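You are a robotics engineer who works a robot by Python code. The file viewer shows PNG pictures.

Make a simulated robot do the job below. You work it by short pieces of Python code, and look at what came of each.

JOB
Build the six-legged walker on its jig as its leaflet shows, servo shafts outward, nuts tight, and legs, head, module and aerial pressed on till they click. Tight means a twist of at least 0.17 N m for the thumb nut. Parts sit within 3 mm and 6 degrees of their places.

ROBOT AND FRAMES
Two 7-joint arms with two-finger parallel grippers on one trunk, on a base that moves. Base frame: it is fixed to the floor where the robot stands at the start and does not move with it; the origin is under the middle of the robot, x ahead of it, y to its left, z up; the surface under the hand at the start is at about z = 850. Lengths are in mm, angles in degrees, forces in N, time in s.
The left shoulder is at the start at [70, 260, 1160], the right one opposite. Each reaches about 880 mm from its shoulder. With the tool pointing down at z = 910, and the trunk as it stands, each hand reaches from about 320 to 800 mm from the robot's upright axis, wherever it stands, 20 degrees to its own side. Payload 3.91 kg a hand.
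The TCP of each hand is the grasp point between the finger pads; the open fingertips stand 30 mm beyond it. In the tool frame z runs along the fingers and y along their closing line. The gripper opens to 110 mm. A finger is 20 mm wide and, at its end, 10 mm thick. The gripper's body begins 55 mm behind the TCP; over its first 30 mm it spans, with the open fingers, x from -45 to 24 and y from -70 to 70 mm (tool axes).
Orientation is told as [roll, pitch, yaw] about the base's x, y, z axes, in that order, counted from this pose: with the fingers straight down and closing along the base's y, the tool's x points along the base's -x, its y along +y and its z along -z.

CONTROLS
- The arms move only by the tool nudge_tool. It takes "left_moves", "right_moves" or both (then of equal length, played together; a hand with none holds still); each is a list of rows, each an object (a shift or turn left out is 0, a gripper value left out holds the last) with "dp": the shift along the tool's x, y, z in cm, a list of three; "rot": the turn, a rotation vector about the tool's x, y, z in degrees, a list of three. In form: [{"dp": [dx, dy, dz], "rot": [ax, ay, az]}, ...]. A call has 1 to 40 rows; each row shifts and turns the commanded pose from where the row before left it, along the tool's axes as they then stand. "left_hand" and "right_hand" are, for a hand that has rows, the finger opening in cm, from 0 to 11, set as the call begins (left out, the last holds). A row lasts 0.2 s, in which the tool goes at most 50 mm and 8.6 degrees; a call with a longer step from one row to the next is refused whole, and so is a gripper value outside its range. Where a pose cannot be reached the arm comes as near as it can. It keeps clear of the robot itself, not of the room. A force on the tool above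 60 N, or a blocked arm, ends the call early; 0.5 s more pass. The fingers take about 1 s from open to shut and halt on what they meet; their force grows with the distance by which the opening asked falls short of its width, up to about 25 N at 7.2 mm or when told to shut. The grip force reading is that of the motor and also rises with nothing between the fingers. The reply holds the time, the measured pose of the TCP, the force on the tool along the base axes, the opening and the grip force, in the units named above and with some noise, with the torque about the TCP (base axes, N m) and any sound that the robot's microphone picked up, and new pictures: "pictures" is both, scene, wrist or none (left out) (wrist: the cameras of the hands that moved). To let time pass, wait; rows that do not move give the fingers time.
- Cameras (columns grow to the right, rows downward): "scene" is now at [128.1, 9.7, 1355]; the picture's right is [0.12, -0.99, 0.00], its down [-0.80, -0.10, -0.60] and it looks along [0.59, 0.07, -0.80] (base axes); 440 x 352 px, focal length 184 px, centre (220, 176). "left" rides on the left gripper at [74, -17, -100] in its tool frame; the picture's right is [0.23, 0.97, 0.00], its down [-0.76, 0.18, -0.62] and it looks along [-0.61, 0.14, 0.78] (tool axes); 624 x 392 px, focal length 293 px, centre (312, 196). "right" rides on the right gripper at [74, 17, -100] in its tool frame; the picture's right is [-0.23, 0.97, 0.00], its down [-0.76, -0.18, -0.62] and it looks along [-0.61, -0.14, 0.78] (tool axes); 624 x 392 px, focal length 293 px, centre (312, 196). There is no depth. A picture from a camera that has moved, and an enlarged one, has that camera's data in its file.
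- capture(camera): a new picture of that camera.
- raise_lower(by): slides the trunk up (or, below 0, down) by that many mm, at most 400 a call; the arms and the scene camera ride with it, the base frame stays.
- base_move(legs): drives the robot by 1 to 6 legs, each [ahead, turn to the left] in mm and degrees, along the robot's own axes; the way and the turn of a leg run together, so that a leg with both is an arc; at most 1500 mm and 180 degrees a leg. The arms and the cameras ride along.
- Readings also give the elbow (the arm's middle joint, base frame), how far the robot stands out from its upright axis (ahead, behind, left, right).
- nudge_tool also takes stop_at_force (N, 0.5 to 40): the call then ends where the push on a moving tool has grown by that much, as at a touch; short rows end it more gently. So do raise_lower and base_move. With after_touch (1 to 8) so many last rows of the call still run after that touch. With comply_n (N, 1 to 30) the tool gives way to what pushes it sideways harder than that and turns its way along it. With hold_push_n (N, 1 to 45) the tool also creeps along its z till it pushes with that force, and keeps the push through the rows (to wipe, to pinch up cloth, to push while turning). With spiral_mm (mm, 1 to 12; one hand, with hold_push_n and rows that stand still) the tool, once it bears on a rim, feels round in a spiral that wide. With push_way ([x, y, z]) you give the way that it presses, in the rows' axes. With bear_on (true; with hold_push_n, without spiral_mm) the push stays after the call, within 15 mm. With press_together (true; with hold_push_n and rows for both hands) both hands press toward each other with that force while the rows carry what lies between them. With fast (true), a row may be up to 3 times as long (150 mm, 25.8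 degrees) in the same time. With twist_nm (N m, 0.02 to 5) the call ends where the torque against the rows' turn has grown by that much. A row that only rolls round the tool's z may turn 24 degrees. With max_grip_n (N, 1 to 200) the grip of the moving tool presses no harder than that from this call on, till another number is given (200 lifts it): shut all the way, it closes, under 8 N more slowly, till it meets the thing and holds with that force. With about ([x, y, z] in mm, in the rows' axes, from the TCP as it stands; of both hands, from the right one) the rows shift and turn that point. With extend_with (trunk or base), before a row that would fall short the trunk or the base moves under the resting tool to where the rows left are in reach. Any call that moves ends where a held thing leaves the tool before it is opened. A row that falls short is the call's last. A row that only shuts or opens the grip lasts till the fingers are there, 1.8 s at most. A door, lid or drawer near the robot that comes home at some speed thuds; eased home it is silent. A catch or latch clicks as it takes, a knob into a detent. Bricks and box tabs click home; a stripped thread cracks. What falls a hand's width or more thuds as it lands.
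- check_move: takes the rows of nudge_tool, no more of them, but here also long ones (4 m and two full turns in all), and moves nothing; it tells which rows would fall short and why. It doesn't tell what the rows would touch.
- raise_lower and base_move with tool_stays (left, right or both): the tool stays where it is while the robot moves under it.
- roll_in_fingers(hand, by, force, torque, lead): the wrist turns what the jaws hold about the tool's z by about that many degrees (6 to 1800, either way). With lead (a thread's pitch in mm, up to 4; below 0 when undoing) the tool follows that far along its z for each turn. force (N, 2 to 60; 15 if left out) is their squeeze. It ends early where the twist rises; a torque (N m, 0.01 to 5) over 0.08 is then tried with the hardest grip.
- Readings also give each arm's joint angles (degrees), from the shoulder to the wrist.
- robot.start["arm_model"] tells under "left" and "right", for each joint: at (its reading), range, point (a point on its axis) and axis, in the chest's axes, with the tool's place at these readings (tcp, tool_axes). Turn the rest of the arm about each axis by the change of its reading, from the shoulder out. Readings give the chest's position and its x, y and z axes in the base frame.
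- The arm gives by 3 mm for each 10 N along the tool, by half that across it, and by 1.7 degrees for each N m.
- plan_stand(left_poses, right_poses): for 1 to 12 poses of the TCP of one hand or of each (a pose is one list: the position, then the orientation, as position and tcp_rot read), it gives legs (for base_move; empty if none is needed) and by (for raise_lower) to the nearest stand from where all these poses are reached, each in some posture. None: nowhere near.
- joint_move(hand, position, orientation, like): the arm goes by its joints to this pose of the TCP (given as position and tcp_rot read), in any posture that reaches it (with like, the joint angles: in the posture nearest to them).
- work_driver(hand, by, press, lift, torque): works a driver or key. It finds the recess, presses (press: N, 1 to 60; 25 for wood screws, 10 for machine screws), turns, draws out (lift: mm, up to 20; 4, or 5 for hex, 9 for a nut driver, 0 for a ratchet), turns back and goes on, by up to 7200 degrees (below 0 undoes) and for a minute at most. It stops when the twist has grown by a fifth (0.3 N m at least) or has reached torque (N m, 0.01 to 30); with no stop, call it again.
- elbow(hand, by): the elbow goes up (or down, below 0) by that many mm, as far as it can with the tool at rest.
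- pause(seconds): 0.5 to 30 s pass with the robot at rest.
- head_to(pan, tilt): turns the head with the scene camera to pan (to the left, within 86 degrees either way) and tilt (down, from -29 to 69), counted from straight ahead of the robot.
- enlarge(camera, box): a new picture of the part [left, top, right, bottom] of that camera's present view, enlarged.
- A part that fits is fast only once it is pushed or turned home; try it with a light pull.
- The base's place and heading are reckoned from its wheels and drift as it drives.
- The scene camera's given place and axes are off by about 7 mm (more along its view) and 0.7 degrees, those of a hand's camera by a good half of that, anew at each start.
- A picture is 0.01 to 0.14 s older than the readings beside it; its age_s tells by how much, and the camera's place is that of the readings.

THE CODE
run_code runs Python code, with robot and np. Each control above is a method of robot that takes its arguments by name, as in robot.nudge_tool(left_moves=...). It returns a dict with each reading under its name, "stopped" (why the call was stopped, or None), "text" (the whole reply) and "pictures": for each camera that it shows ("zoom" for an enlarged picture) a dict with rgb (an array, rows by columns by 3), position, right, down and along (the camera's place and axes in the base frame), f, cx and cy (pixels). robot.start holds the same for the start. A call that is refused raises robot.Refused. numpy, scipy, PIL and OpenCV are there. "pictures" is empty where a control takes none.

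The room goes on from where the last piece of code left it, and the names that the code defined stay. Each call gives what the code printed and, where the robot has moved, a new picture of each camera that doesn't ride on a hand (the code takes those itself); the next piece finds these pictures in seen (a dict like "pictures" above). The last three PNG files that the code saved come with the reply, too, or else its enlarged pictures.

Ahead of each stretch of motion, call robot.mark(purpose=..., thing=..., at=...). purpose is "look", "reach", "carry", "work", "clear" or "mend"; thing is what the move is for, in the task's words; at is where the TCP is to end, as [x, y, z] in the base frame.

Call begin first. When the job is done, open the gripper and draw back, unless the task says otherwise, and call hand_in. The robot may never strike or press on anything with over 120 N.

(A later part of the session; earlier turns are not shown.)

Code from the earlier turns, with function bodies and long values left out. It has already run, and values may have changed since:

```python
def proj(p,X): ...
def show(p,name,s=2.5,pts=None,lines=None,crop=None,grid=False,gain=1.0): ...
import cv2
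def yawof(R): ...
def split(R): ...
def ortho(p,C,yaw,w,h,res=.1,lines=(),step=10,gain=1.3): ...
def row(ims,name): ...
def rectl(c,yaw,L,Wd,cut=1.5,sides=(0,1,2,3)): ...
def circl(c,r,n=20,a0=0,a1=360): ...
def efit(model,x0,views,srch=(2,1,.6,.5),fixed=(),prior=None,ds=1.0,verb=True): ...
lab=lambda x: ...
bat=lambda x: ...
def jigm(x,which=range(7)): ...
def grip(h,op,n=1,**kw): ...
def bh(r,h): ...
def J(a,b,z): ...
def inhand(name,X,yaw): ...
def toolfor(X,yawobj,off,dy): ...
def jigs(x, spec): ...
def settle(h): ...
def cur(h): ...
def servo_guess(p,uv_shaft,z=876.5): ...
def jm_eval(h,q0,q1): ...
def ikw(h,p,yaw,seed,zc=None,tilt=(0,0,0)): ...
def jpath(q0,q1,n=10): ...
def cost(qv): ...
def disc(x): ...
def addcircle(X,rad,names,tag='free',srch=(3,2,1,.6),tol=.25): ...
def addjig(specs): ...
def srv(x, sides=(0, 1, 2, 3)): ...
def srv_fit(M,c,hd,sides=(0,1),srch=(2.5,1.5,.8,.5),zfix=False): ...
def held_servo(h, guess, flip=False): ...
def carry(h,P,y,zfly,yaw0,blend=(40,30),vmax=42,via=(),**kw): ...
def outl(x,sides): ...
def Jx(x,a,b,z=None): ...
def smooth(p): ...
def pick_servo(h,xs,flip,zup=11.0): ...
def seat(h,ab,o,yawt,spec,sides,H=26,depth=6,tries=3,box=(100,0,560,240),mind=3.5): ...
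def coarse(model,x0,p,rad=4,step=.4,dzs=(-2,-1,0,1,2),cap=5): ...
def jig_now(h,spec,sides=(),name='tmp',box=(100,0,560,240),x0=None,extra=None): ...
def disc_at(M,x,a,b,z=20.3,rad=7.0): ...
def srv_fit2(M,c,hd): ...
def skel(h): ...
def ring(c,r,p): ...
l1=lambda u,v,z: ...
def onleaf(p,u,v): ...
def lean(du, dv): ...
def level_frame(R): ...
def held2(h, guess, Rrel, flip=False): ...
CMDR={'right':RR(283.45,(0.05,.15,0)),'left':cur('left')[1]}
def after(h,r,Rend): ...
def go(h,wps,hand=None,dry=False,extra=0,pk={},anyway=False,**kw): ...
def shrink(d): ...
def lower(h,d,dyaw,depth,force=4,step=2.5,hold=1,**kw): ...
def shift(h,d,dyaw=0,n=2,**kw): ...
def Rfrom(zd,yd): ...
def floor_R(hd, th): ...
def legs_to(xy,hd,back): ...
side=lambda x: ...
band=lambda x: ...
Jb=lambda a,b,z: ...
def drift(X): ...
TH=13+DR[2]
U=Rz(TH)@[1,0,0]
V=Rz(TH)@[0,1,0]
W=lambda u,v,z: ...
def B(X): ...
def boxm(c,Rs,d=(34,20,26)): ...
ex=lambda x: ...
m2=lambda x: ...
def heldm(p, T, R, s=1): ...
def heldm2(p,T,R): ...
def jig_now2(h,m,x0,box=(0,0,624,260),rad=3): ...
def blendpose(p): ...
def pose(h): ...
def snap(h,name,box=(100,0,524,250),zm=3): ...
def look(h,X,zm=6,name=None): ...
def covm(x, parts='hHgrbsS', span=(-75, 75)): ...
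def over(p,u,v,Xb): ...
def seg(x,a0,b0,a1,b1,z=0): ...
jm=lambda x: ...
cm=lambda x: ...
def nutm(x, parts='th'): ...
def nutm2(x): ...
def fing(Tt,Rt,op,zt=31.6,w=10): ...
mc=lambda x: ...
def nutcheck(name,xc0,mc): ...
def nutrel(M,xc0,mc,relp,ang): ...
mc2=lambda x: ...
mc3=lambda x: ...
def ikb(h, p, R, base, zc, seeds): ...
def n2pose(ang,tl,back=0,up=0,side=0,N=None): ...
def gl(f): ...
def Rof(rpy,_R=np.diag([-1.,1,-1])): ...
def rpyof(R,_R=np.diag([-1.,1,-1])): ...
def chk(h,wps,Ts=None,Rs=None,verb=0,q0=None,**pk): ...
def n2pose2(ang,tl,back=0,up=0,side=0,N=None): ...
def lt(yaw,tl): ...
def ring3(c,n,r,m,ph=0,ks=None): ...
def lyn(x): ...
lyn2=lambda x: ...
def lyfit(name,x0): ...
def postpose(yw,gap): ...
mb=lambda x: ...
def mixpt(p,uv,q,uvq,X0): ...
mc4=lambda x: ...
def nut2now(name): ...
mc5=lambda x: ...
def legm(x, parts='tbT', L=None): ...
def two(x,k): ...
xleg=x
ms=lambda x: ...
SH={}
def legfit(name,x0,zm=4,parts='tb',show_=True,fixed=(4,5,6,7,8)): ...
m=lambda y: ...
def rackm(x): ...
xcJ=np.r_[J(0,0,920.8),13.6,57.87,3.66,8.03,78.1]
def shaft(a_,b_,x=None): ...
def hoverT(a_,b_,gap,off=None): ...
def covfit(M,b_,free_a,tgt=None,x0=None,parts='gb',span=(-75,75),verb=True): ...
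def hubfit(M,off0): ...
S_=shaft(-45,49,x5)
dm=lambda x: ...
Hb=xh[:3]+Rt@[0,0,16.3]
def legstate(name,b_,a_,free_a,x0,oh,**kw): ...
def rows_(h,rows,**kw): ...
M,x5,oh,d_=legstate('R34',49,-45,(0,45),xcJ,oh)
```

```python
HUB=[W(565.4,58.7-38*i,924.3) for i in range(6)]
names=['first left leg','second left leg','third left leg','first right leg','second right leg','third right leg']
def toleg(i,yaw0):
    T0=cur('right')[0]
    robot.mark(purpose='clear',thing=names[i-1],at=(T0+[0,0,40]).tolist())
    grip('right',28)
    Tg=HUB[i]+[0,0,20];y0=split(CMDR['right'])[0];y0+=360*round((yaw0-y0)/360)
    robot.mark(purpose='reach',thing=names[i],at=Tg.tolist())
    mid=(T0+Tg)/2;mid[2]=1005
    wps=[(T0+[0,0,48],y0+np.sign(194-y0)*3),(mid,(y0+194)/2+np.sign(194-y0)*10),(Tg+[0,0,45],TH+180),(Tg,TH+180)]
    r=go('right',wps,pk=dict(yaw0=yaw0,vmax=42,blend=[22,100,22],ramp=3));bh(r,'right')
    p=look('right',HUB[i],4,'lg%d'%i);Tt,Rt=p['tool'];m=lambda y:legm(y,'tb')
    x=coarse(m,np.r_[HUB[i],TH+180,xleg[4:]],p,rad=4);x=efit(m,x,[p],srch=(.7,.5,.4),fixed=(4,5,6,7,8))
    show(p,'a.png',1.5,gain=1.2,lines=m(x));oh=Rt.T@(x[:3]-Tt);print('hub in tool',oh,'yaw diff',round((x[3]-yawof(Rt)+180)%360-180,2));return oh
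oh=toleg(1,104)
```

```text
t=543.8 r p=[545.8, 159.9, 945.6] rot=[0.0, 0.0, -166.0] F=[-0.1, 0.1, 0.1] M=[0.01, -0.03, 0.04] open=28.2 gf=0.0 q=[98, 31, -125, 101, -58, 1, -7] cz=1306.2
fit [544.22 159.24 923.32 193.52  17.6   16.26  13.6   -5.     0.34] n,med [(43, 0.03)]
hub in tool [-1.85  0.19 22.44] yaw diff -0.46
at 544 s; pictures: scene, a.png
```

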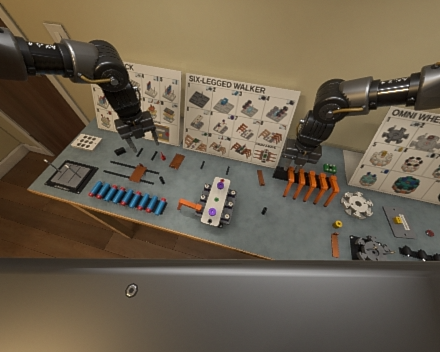

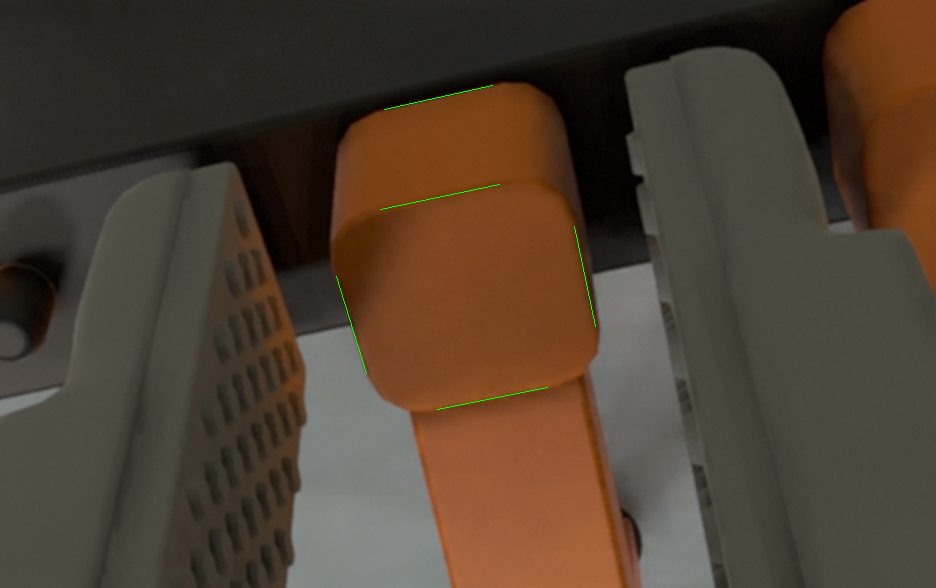

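```python
def takeleg(i,oh):
    Tt,Rt=cur('right');d=oh-[0,-.2,18.2]
    if np.abs(d).max()>1.2: shift('right',Rt@d,n=1)
    p=look('right',HUB[i],4,'lgb%d'%i);Tt,Rt=p['tool'];m=lambda y:legm(y,'tb')
    x=coarse(m,np.r_[HUB[i],TH+180,xleg[4:]],p,rad=4);x=efit(m,x,[p],srch=(.7,.5,.4),fixed=(4,5,6,7,8));o2=Rt.T@(x[:3]-Tt);print('hub in tool',o2)
    r=grip('right',0,max_grip_n=16);bh(r,'right')
    assert 16.5<r['right_opening']<19
    o2[1]=-.2;M=snap('right','tmp',box=(220,80,420,260),zm=4);o3,_=hubfit(M,o2);print('held',o3);return o3
def carryleg(i,a_,b_,oh,gap=7):
    Th,yw=hoverT(a_,b_,gap,oh);T0=cur('right')[0]
    robot.mark(purpose='carry',thing=names[i],at=(Th-[0,0,gap+8]).tolist())
    vb=B(T0)[1]
    if b_>0: wps=[(T0+[0,0,80],TH+179),(W(505,225,1020),TH+117),(Th+[0,0,30]+U*8,yw),(Th,yw)];bl=[40,80,18]
    else: wps=[(T0+[0,0,90],TH+180),(W(505,vb*.35+100,1035),TH+205),(Th+[0,0,60]+U*8-V*10,yw-4),(Th,yw)];bl=[45,80,30]
    r=go('right',wps,pk=dict(yaw0=194,vmax=32,wmax=7,blend=bl,ramp=3));bh(r,'right');return r
oh=takeleg(1,oh)
r=carryleg(1,0,49,oh)
M,x5,oh,d_=legstate('R35',49,0,(45,),xcJ,oh,parts='g')
```

```text
t=544.3 r p=[545.9, 158.1, 941.3] rot=[0.0, 0.1, -166.0] F=[0.3, 0.2, 0.6] M=[0.02, 0.01, -0.03] open=28.2 gf=0.1 q=[97, 31, -125, 101, -58, 0, -7] cz=1306.2
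fit [545.64 158.73 923.24 193.57  17.6   16.26  13.6   -5.     0.34] n,med [(43, 0.02)]
hub in tool [ 0.   -0.44 18.21]
t=545.2 r p=[545.6, 158.5, 941.0] rot=[0.0, 0.0, -166.0] F=[0.2, 0.9, 1.0] M=[0.0, -0.01, -0.03] open=17.5 gf=15.3 q=[97, 31, -125, 101, -58, 0, -7] cz=1306.2
held [ 0.05 -0.2  18.21]
t=549.7 r p=[282.5, 387.8, 963.7] rot=[-0.1, 0.3, 103.9] F=[0.4, -0.9, -0.5] M=[0.03, 0.0, 0.0] open=17.5 gf=14.8 q=[93, -12, -111, 98, -69, 0, 124] cz=1305.9
fit [297.23 344.05 920.04  14.04  57.87   3.66   8.03  78.1 ] n,med [(221, 0.03)]
hub [ 0.06 -0.2  18.21] d [ 1.01  2.78 -6.68] hub bottom over disc 14.5 dyaw 0.2
at 550 s; pictures: scene, a.png
```

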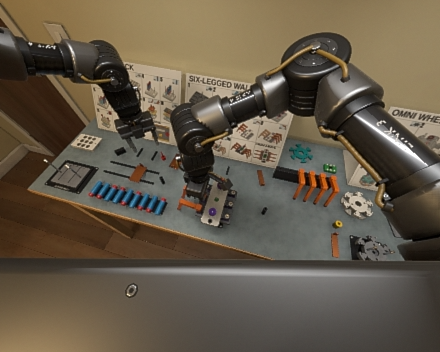

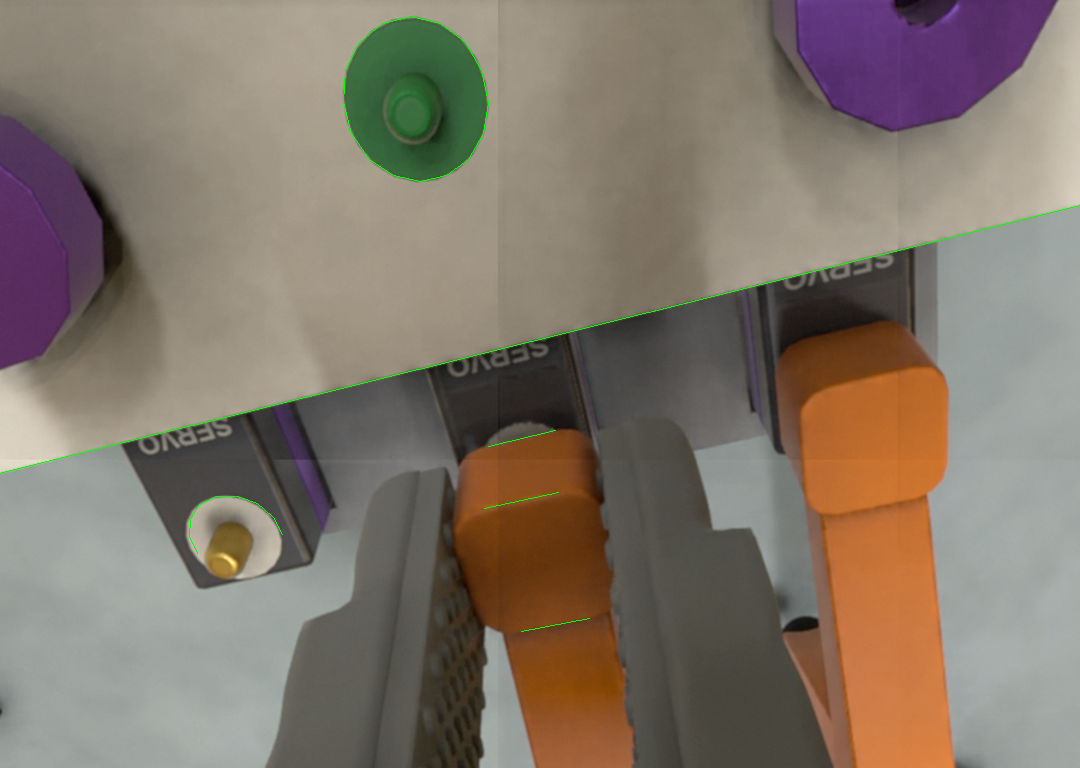

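```python
def seatleg(i,a_,b_,free_a,d_,oh,parts):
    r=lower('right',d_[:2],0,-d_[2]+8,force=4,step=2.4)
    M,x5,oh,d2=legstate('tmp',b_,a_,free_a,xcJ,oh,parts=parts)
    if d2[2]<4.5: print('not down');return
    robot.mark(purpose='work',thing=names[i],at=(cur('right')[0]-[0,0,2]).tolist())
    r=rows_('right',[{'dp':[0,0,.15]}]*8,stop_at_force=20,max_grip_n=200)
    if 'snap' not in r['text']: print('no snap');return
    r=rows_('right',[{'dp':[0,0,-.09]}]*6,stop_at_force=4)
    M,x5,oh,d2=legstate('tmp',b_,a_,free_a,xcJ,oh,parts=parts)
seatleg(1,0,49,(45,),d_,oh,'g')
```

```text
t=551.7 r p=[284.2, 391.5, 949.4] rot=[0.0, 0.2, 103.9] F=[1.3, -1.2, -0.6] M=[-0.01, -0.04, 0.02] open=17.5 gf=14.8 q=[92, -13, -112, 95, -68, 0, 123] cz=1305.3
fit [297.59 343.84 919.42  14.04  57.87   3.66   8.03  78.1 ] n,med [(207, 0.03)]
hub [ 0.1  -0.2  18.21] d [ 0.05 -0.89  6.65] hub bottom over disc 1.1 dyaw 0.1
t=554.0 r p=[283.6, 393.5, 946.2] rot=[-0.1, 0.0, 103.9] F=[0.4, 1.7, 1.1] M=[0.15, -0.04, -0.05] open=17.2 gf=25.0 q=[91, -13, -112, 95, -68, -1, 122] cz=1305.0 heard: snap stopped in row 8 (right hand): the force on the tool changed by as much as was asked; the commanded pose now lies on the row's line, as far along as the tool got
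t=555.6 r p=[283.8, 391.4, 947.0] rot=[0.0, -0.1, 103.9] F=[0.9, -0.5, 0.5] M=[0.07, 0.0, 0.01] open=17.2 gf=24.8 q=[91, -13, -112, 96, -68, -1, 123] cz=1305.4 stopped in row 5 (right hand): the force on the tool changed by as much as was asked; the commanded pose now lies on the row's line, as far along as the tool got
fit [297.07 344.17 919.31  13.94  57.87   3.66   8.03  78.1 ] n,med [(213, 0.03)]
hub [-0.14 -0.2  18.21] d [-0.02 -0.77  9.06] hub bottom over disc -1.3 dyaw 0.1
at 556 s; pictures: scene, a.png
```

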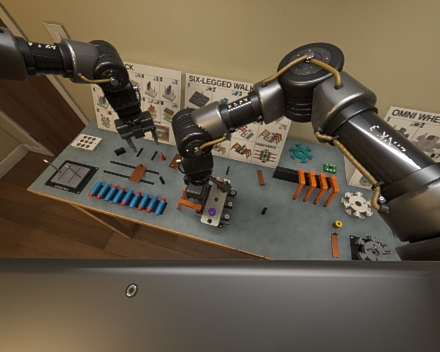

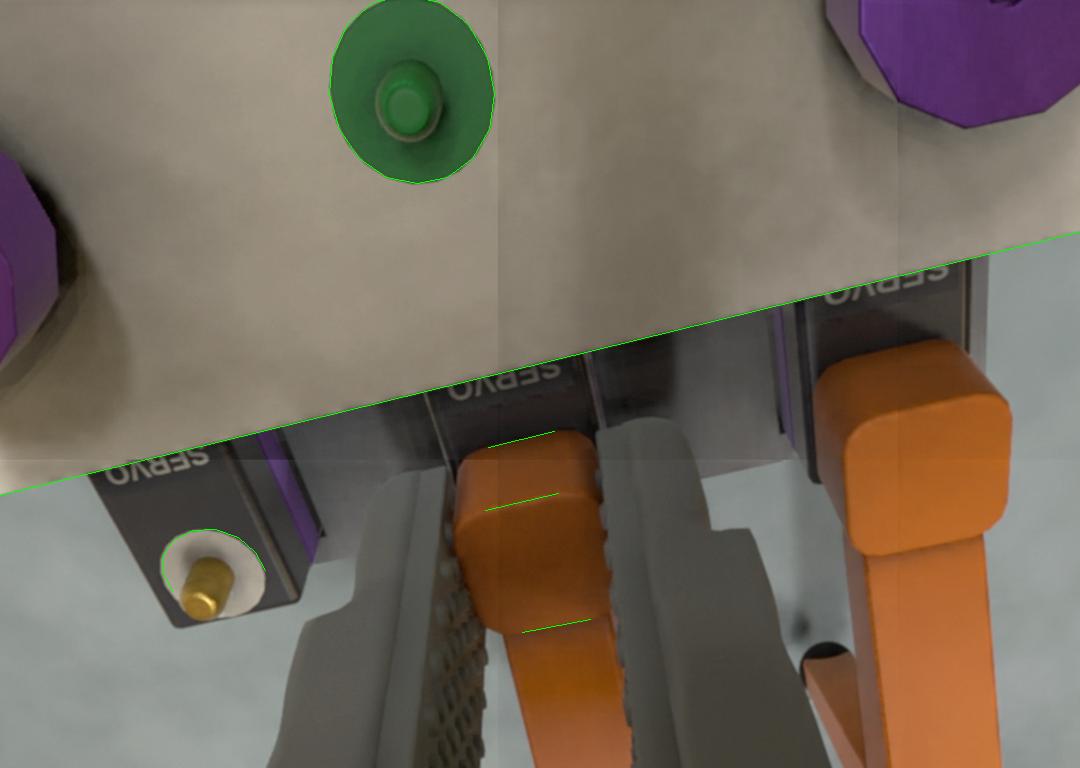

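```python
HUB=[W(565.6,58.6-38*i,923.0) for i in range(6)]
oh=toleg(2,104)
```

```text
t=560.3 r p=[554.4, 119.6, 944.1] rot=[0.0, -0.2, -166.4] F=[0.2, -0.5, -0.7] M=[0.0, -0.01, 0.03] open=28.1 gf=0.1 q=[98, 37, -125, 103, -59, 0, -11] cz=1308.0
fit [554.38 121.67 923.72 193.98  17.6   16.26  13.6   -5.     0.34] n,med [(43, 0.02)]
hub in tool [-0.07 -1.96 19.73] yaw diff 0.45
at 560 s; pictures: scene, a.png
```

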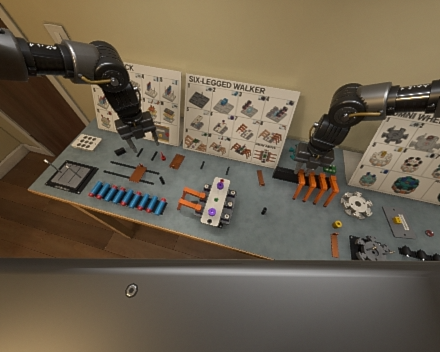

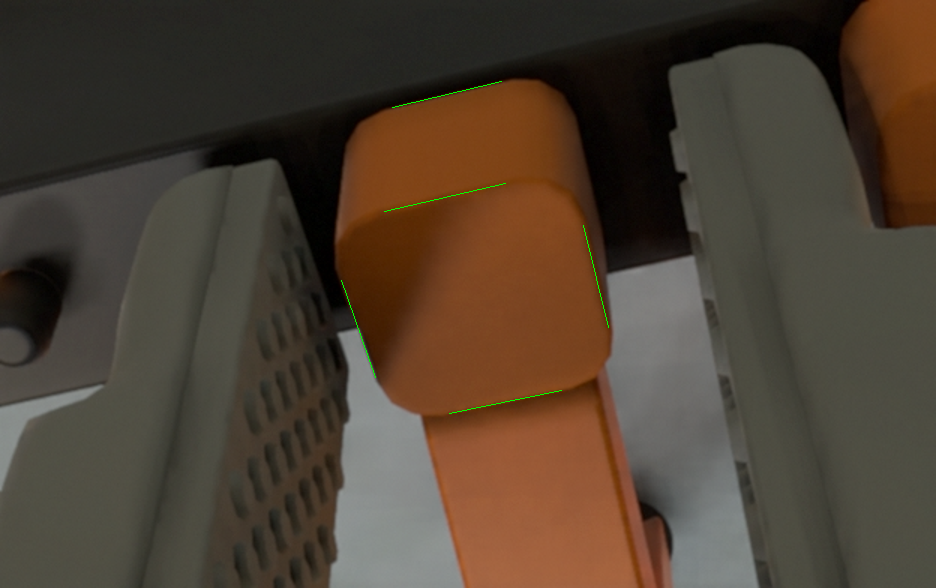

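```python
oh=takeleg(2,oh)
xcJ[:2]+=[0,1.4]
r=carryleg(2,45,49,oh)
M,x5,oh,d_=legstate('R36',49,45,(),xcJ,oh,parts='gr')
```

```text
t=560.9 r p=[554.1, 122.9, 943.0] rot=[0.0, -0.2, -166.4] F=[0.2, -0.3, 0.1] M=[-0.02, -0.01, -0.01] open=28.1 gf=0.1 q=[97, 37, -125, 103, -59, 0, -11] cz=1308.0
fit [554.57 122.43 923.97 193.6   17.6   16.26  13.6   -5.     0.34] n,med [(42, 0.02)]
hub in tool [ 0.3   0.71 18.54]
t=561.9 r p=[553.2, 122.6, 941.8] rot=[0.2, -0.2, -165.9] F=[-0.7, -0.5, 0.9] M=[-0.02, -0.03, -0.01] open=17.4 gf=14.6 q=[97, 36, -125, 102, -59, 0, -11] cz=1308.0
held [-0.1  -0.2  18.54]
t=566.2 r p=[329.3, 401.8, 964.5] rot=[0.0, 0.1, 104.3] F=[0.6, 0.5, -1.0] M=[-0.01, -0.01, 0.0] open=17.4 gf=14.2 q=[93, -10, -112, 90, -68, 4, 115] cz=1307.9
fit [297.83 345.07 919.94  13.91  57.87   3.66   8.03  78.1 ] n,med [(199, 0.03)]
hub [-0.06 -0.2  18.54] d [-0.9   0.85 -6.93] hub bottom over disc 14.7 dyaw -0.2
at 566 s; pictures: scene, a.png
```

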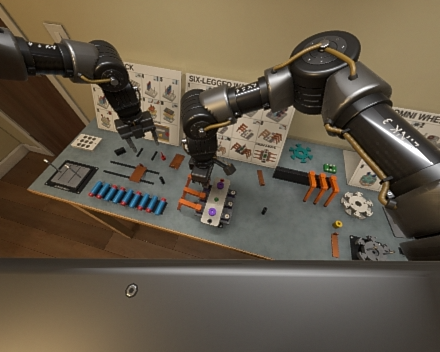

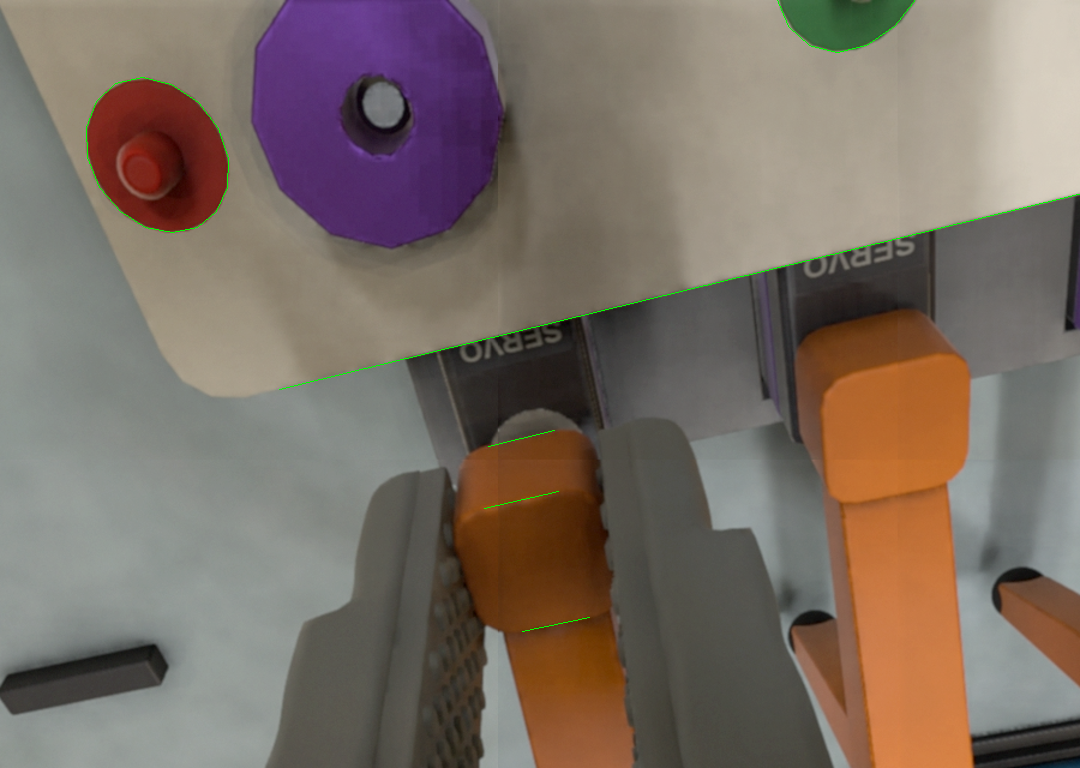

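```python
Rt=M['tool'][1]
seatleg(2,45,49,(),d_-Rt@[.5,0,0],oh,'gr')
```

```text
t=568.1 r p=[327.9, 403.1, 948.9] rot=[0.1, 0.2, 104.3] F=[-0.4, 0.5, 1.3] M=[0.02, -0.01, 0.01] open=17.4 gf=14.7 q=[92, -11, -113, 88, -67, 3, 114] cz=1307.9
fit [297.09 344.68 919.31  13.93  57.87   3.66   8.03  78.1 ] n,med [(190, 0.03)]
hub [-0.01 -0.2  18.54] d [-0.44 -0.72  7.74] hub bottom over disc 0.1 dyaw -0.3
t=570.3 r p=[326.4, 404.2, 946.2] rot=[0.1, 0.0, 103.7] F=[-0.2, 0.1, 0.7] M=[0.14, -0.02, -0.01] open=17.3 gf=25.1 q=[91, -11, -112, 88, -67, 2, 114] cz=1307.6 heard: snap stopped in row 8 (right hand): the force on the tool changed by as much as was asked; the commanded pose now lies on the row's line, as far along as the tool got
t=572.1 r p=[328.8, 403.4, 947.3] rot=[0.2, -0.1, 103.6] F=[0.6, -0.1, 0.3] M=[0.02, 0.04, -0.01] open=17.3 gf=25.2 q=[91, -10, -112, 89, -67, 2, 114] cz=1307.9 stopped in row 6 (right hand): the force on the tool changed by as much as was asked; the commanded pose now lies on the row's line, as far along as the tool got
fit [298.01 345.58 918.9   13.91  57.87   3.66   8.03  78.1 ] n,med [(181, 0.03)]
hub [-0.21 -0.2  18.54] d [ 0.26 -0.27  8.83] hub bottom over disc -1.0 dyaw 0.1
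at 572 s; pictures: scene, a.png
```

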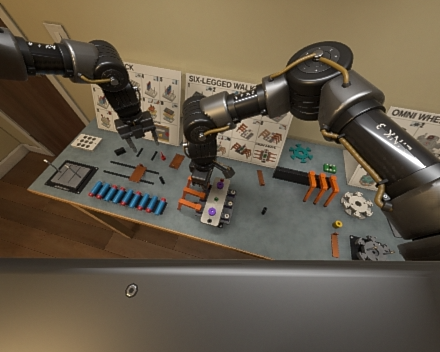

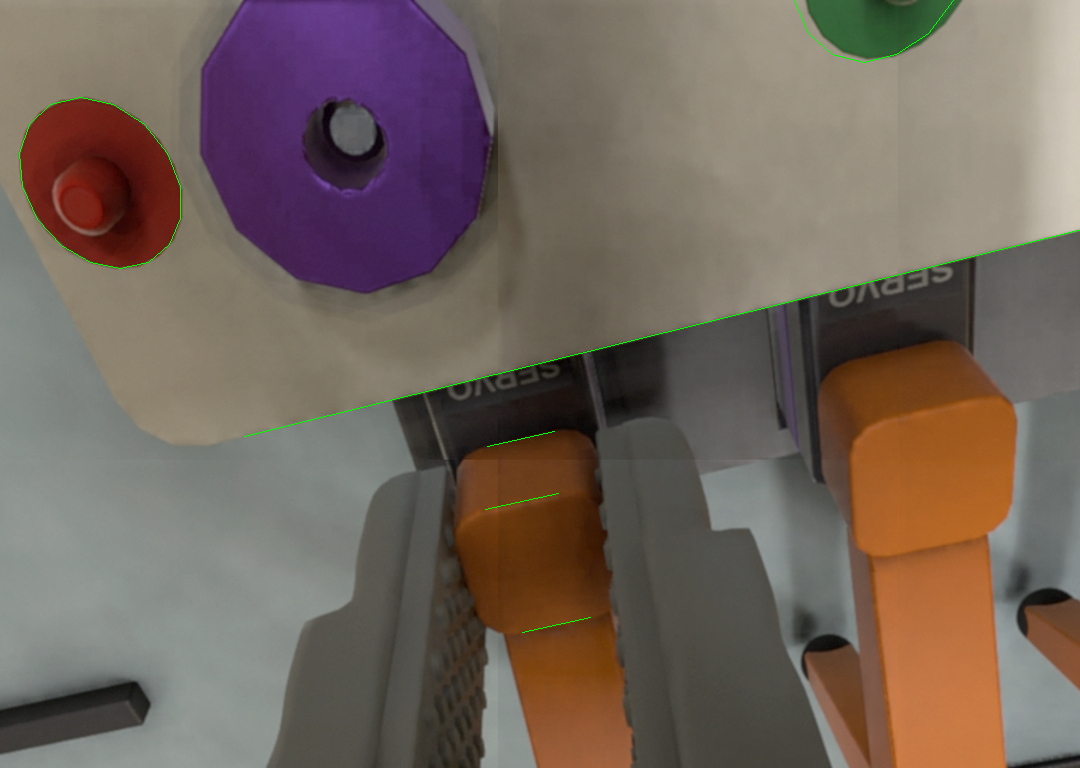

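```python
oh=toleg(3,104)
q=look('scene',J(0,50,922),4,'SJ4');show(q,'b.png',2.4,gain=1.2)
```

```text
t=576.7 r p=[563.7, 86.0, 944.0] rot=[0.2, -0.1, -166.2] F=[0.7, -0.2, -0.2] M=[0.0, -0.01, -0.02] open=28.6 gf=0.0 q=[98, 42, -125, 104, -60, -1, -16] cz=1308.1
fit [562.78  86.05 922.93 193.61  17.6   16.26  13.6   -5.     0.34] n,med [(43, 0.02)]
hub in tool [-1.35 -0.23 21.01] yaw diff -0.16
at 577 s; pictures: scene, a.png, b.png
```

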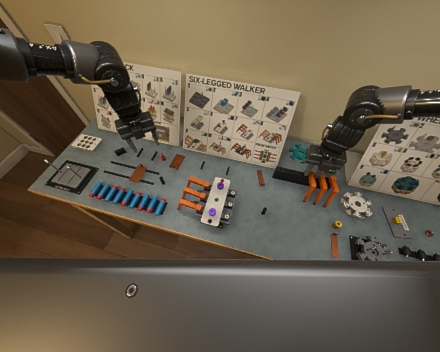

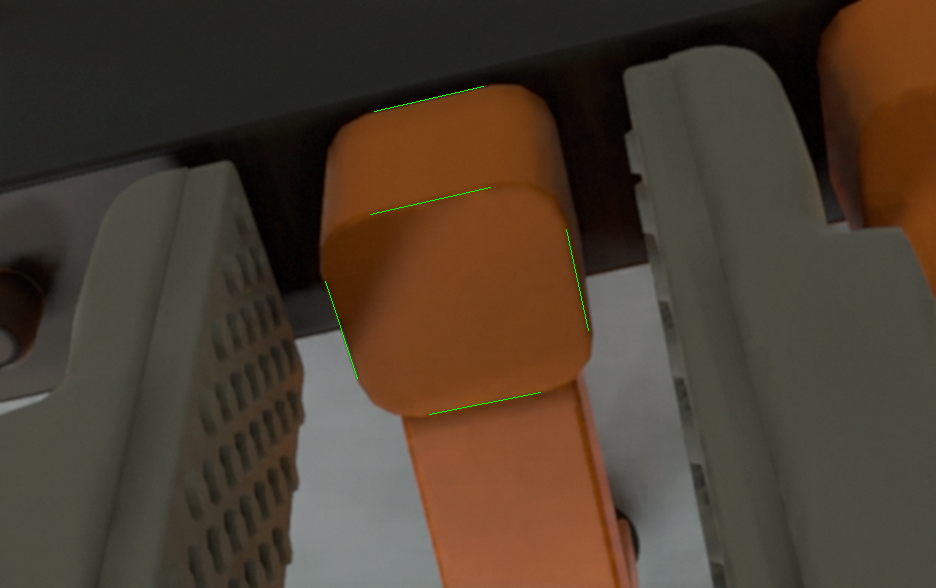

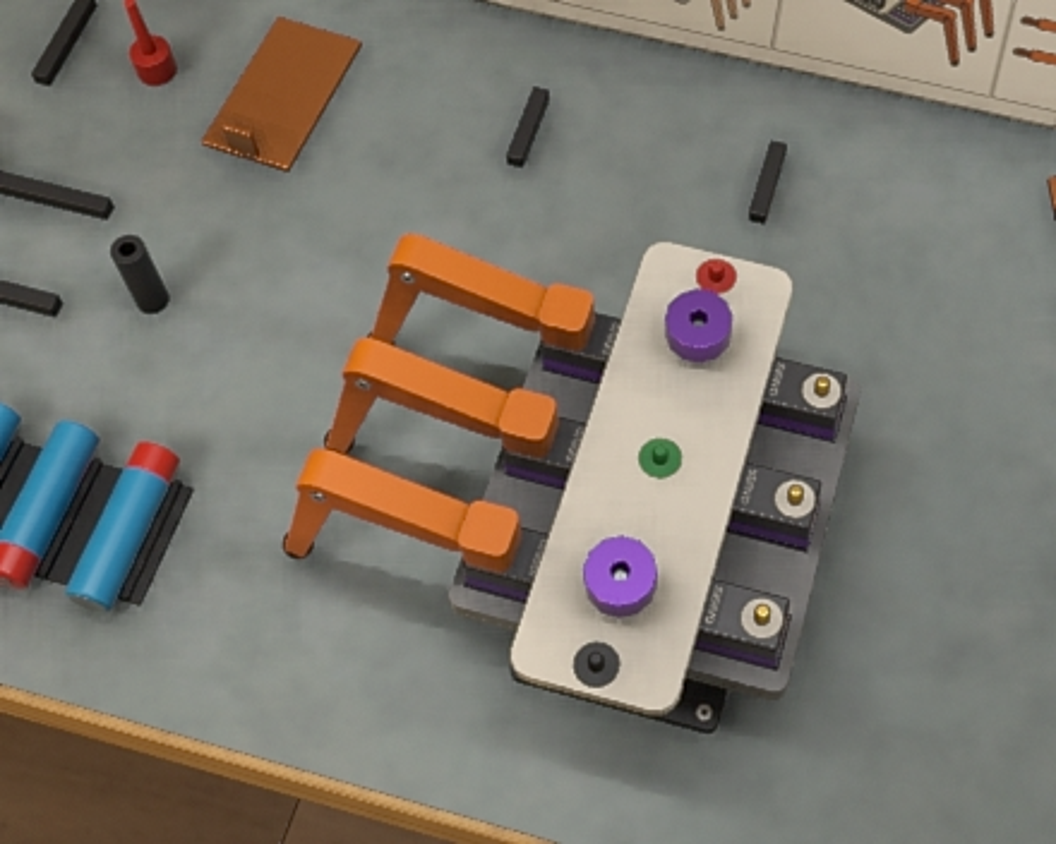

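```python
oh=takeleg(3,oh)
xcJ[:2]=[297.5,342.0]
r=carryleg(3,-45,-49,oh)
M,x5,oh,d_=legstate('R37',-49,-45,(0,45),xcJ,oh,parts='gb')
```

```text
t=577.4 r p=[562.7, 85.9, 941.1] rot=[0.2, -0.1, -166.2] F=[0.8, 0.1, 0.4] M=[-0.03, -0.03, -0.01] open=28.6 gf=0.1 q=[97, 42, -125, 104, -59, -2, -16] cz=1308.1
fit [563.73  85.81 922.8  193.82  17.6   16.26  13.6   -5.     0.34] n,med [(43, 0.03)]
hub in tool [ 1.07  0.2  18.23]
t=578.4 r p=[563.1, 85.9, 940.8] rot=[0.2, -0.1, -166.2] F=[0.1, -0.6, 1.2] M=[-0.03, 0.0, -0.01] open=17.6 gf=14.3 q=[97, 42, -125, 104, -59, -1, -16] cz=1308.1
held [ 0.54 -0.2  18.23]
t=583.6 r p=[264.4, 280.8, 963.5] rot=[0.0, -0.1, -76.2] F=[-0.7, -0.1, -0.6] M=[0.05, 0.02, 0.01] open=17.6 gf=14.2 q=[96, -6, -116, 123, -64, -8, -40] cz=1307.2
fit [297.4  341.9  918.4   14.08  57.87   3.66   8.03  78.1 ] n,med [(200, 0.03)]
hub [ 0.72 -0.2  18.23] d [-0.21  1.95 -8.49] hub bottom over disc 16.3 dyaw 0.3
at 584 s; pictures: scene, a.png
```

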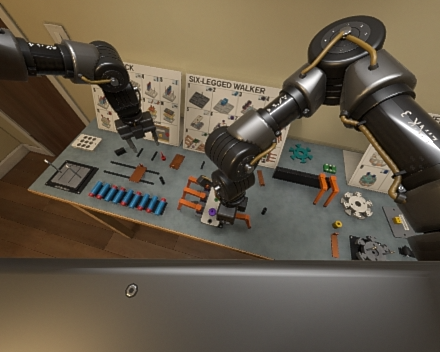

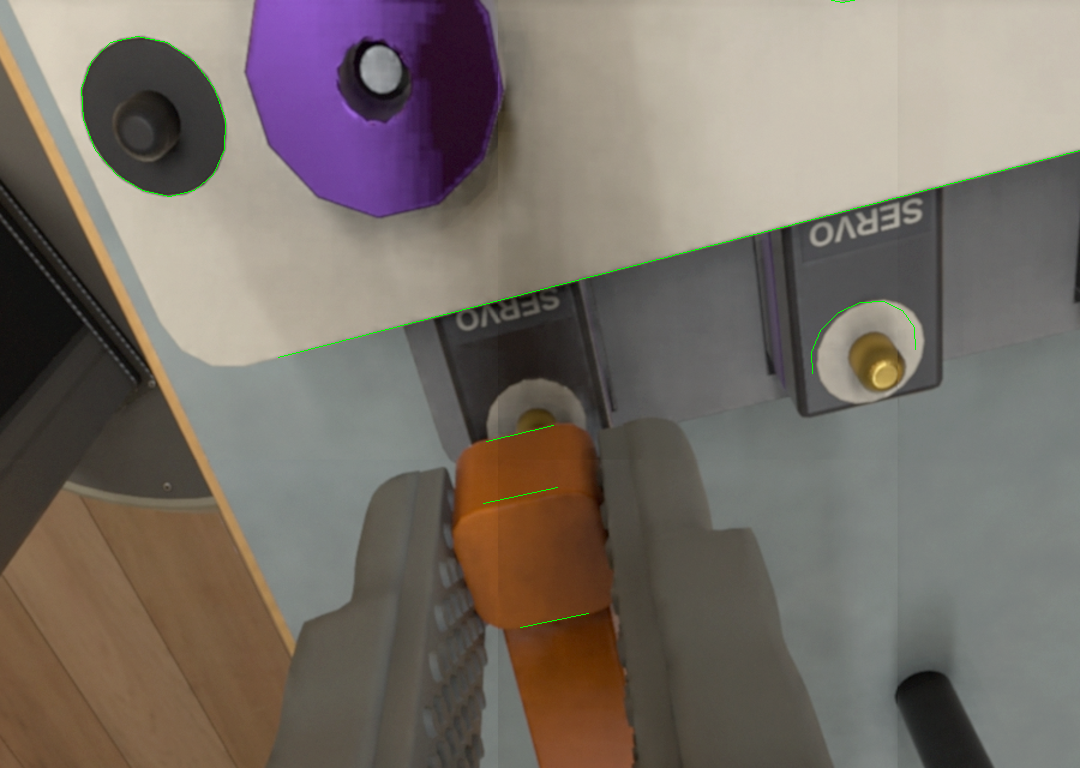

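```python
def covfit(M,b_,free_a,tgt=None,x0=None,parts='gb',span=(-75,75),verb=True):
    def m(x):
        o=covm(x,parts+('S' if b_>0 else 's'),span=span)
        for a_ in free_a:
            o+=circl(Jx(x,*SH[(a_,b_)],-5.5),6.96,8,x[3]+(-90 if b_>0 else 90)-100,x[3]+(-90 if b_>0 else 90)+100)
        return o
    x=coarse(m,xcJ if x0 is None else x0,M,rad=4,dzs=(-3,-2,-1,0,1,2,3));best=None
    for dz in (-1.5,0,1.5):
        y=x.copy();o=np.array(M['position']);Tt=M['tool'][0];c=np.r_[Tt[:2],x[2]];y[:3]+=(c-o)/(c[2]-o[2])*dz
        y=efit(m,y,[M],srch=(1.2,.7,.5,.4),fixed=(4,5,6,7),verb=False);sc_=score(m,y,M)
        if best is None or sc_>best[0]:best=(sc_,y)
    if verb: print('cover',best[1][:4],round(best[0],3))
    return best[1],m
def score(model,x,p,cap=5):
    im=cv2.GaussianBlur(smooth(p),(0,0),1.0);gx=cv2.Sobel(im,cv2.CV_32F,1,0)/8;gy=cv2.Sobel(im,cv2.CV_32F,0,1)/8
    S=np.array(model(np.array(x,float)));n=np.maximum(1,(np.linalg.norm(S[:,1]-S[:,0],axis=1)/1.5).round().astype(int))
    si=np.repeat(np.arange(len(S)),n);t=np.concatenate([(np.arange(m)+.5)/m for m in n]);Xs=S[si,0]+(S[si,1]-S[si,0])*t[:,None]
    tg=proj(p,S[si,1])-proj(p,S[si,0]);tg/=np.linalg.norm(tg,axis=1)[:,None];nr=np.c_[-tg[:,1],tg[:,0]].astype(np.float32)
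    uv=(proj(p,Xs)[None]-.5).astype(np.float32)
    a=cv2.remap(gx,uv[...,0],uv[...,1],cv2.INTER_LINEAR)*nr[None,:,0,None]+cv2.remap(gy,uv[...,0],uv[...,1],cv2.INTER_LINEAR)*nr[None,:,1,None]
    return float(np.tanh(np.linalg.norm(a,axis=2)/cap*2).mean())
def legstate(name,b_,a_,free_a,x0,oh,arc=False,**kw):
    M=snap('right',name,box=(60,0,600,260),zm=3);Tt,Rt=M['tool'];x5,m5=covfit(M,b_,free_a,x0=x0,**kw)
    oh,xh=hubfit(M,oh);Hb=xh[:3]+Rt@[0,0,16.3];S_=shaft(a_,b_,x5);L=m5(x5)+legm(xh,'fb')
    if arc:
        c_=x5[3]+(-90 if b_>0 else 90);dm=lambda x:circl(x[:3],x[3],6,c_-45,c_+45)
        y_=efit(dm,np.r_[S_-[0,0,7.8],6.96],[M],srch=(.9,.5,.4),fixed=(2,3),verb=False);print('arc-model',(y_[:3]-S_)[:2]);L+=dm(y_)
    print('hub',oh,'d',S_-Hb,'hub bottom over disc %.1f'%(Hb[2]-S_[2]+7.8),'dyaw %.1f'%((x5[3]+(90 if b_>0 else 270)-yawof(Rt)+180)%360-180))
    show(M,'a.png',.8,gain=1.3,lines=L);return M,x5,oh,S_-Hb
M,x5,oh,d_=legstate('R37',-49,-45,(0,45),xcJ,oh,parts='gb',arc=True)
```

```text
cover [297.81 342.42 919.71  14.16] 0.827
arc-model [-0.01  0.13]
hub [ 0.73 -0.2  18.23] d [ 0.27  2.41 -7.18] hub bottom over disc 15.0 dyaw 0.4
at 584 s; pictures: a.png
```

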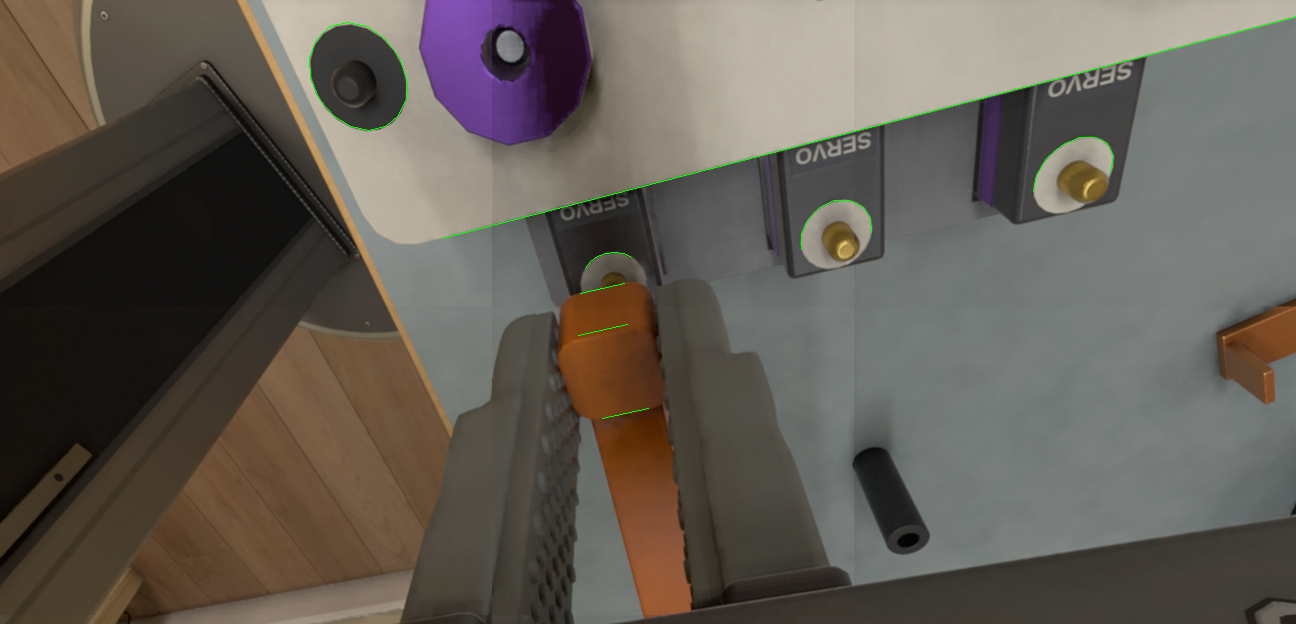

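```python
Rt=M['tool'][1]
seatleg(3,-45,-49,(0,45),d_-Rt@[.6,0,0],oh,'gb')
```

```text
t=585.6 r p=[265.5, 283.3, 949.5] rot=[-0.1, -0.1, -76.0] F=[0.0, -0.2, -0.4] M=[0.03, -0.02, 0.03] open=17.6 gf=15.1 q=[94, -6, -117, 121, -64, -10, -41] cz=1307.2
cover [298.15 343.07 920.38  14.06] 0.847
hub [ 0.82 -0.2  18.23] d [0.09 0.73 7.27] hub bottom over disc 0.5 dyaw 0.0
t=587.8 r p=[266.4, 282.4, 947.1] rot=[0.0, -0.7, -75.9] F=[2.2, 0.3, 2.2] M=[-0.18, -0.04, 0.0] open=17.4 gf=24.8 q=[94, -6, -118, 121, -63, -10, -42] cz=1310.3 heard: snap stopped in row 8 (right hand): the force on the tool changed by as much as was asked; the commanded pose now lies on the row's line, as far along as the tool got
t=589.4 r p=[266.0, 281.9, 947.3] rot=[0.0, -0.3, -75.9] F=[0.1, 0.0, -1.0] M=[-0.2, -0.05, 0.02] open=17.4 gf=24.9 q=[94, -6, -118, 121, -63, -10, -42] cz=1310.6 stopped in row 5 (right hand): the force on the tool changed by as much as was asked; the commanded pose now lies on the row's line, as far along as the tool got
cover [298.39 341.81 919.55  14.23] 0.842
hub [ 0.61 -0.2  18.23] d [-0.23  0.81  9.25] hub bottom over disc -1.5 dyaw 0.1
at 589 s; pictures: scene, a.png
```

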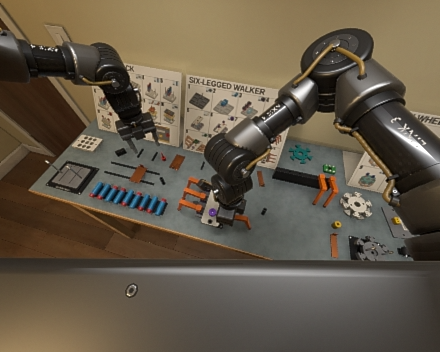

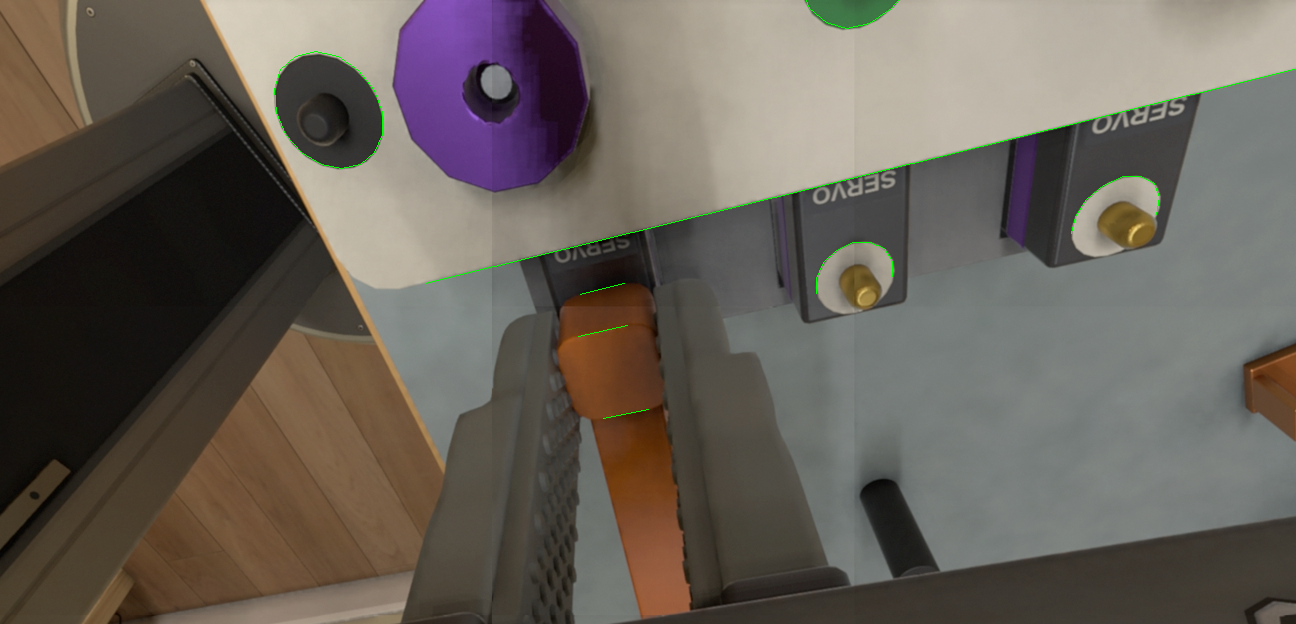

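```python
HUB=[W(565.4,58.6-38*i,922.0) for i in range(6)]
oh=toleg(4,284)
```

```text
t=593.5 r p=[570.2, 48.7, 941.4] rot=[-0.1, -0.2, -166.0] F=[-0.5, 0.8, -0.1] M=[-0.01, 0.01, -0.01] open=28.3 gf=0.1 q=[97, 48, -123, 104, -62, -2, -21] cz=1301.9
fit [571.74  49.33 923.27 193.95  17.6   16.26  13.6   -5.     0.34] n,med [(43, 0.04)]
hub in tool [ 1.22 -0.6  18.23] yaw diff 0.09
at 594 s; pictures: scene, a.png
```

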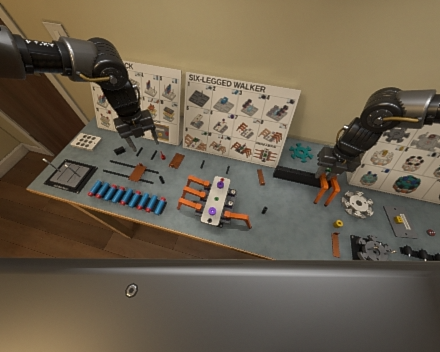

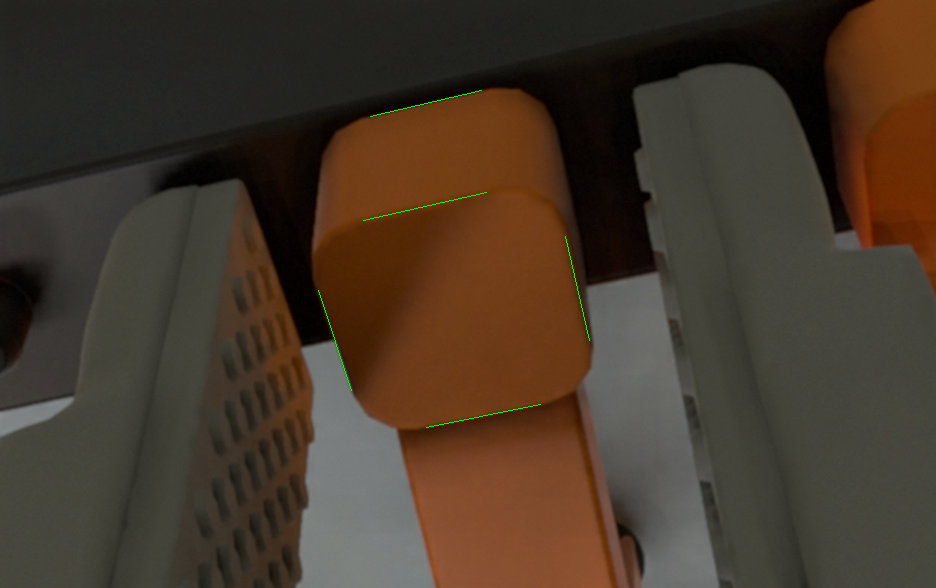

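```python
Mm=snap('right','MOD1',box=(200,0,624,200),zm=3);show(Mm,'b.png',1,gain=1.3)
oh=takeleg(4,oh*[0,1,1])
xcJ[:2]=[297.7,343.0]
r=carryleg(4,0,-49,oh)
M,x5,oh,d_=legstate('R38',-49,0,(45,),xcJ,oh,parts='gr',arc=True)
```

```text
fit [571.77  49.32 923.31 194.01  17.6   16.26  13.6   -5.     0.34] n,med [(43, 0.04)]
hub in tool [ 1.24 -0.59 18.19]
t=594.4 r p=[569.8, 48.5, 941.1] rot=[-0.1, -0.2, -166.2] F=[0.1, -0.1, 0.7] M=[0.0, -0.01, -0.01] open=17.6 gf=14.1 q=[97, 48, -123, 104, -62, -2, -21] cz=1301.9
held [ 1.79 -0.2  18.19]
t=599.0 r p=[308.9, 293.1, 964.3] rot=[0.0, -0.1, -76.5] F=[-0.6, -0.3, 0.2] M=[0.03, -0.03, -0.01] open=17.6 gf=14.8 q=[96, 0, -115, 118, -65, -6, -49] cz=1305.0
cover [297.7  343.09 920.75  14.  ] 0.761
arc-model [0.33 0.11]
hub [ 1.91 -0.2  18.19] d [ 0.43  0.16 -6.49] hub bottom over disc 14.3 dyaw 0.6
at 599 s; pictures: scene, b.png, a.png
```

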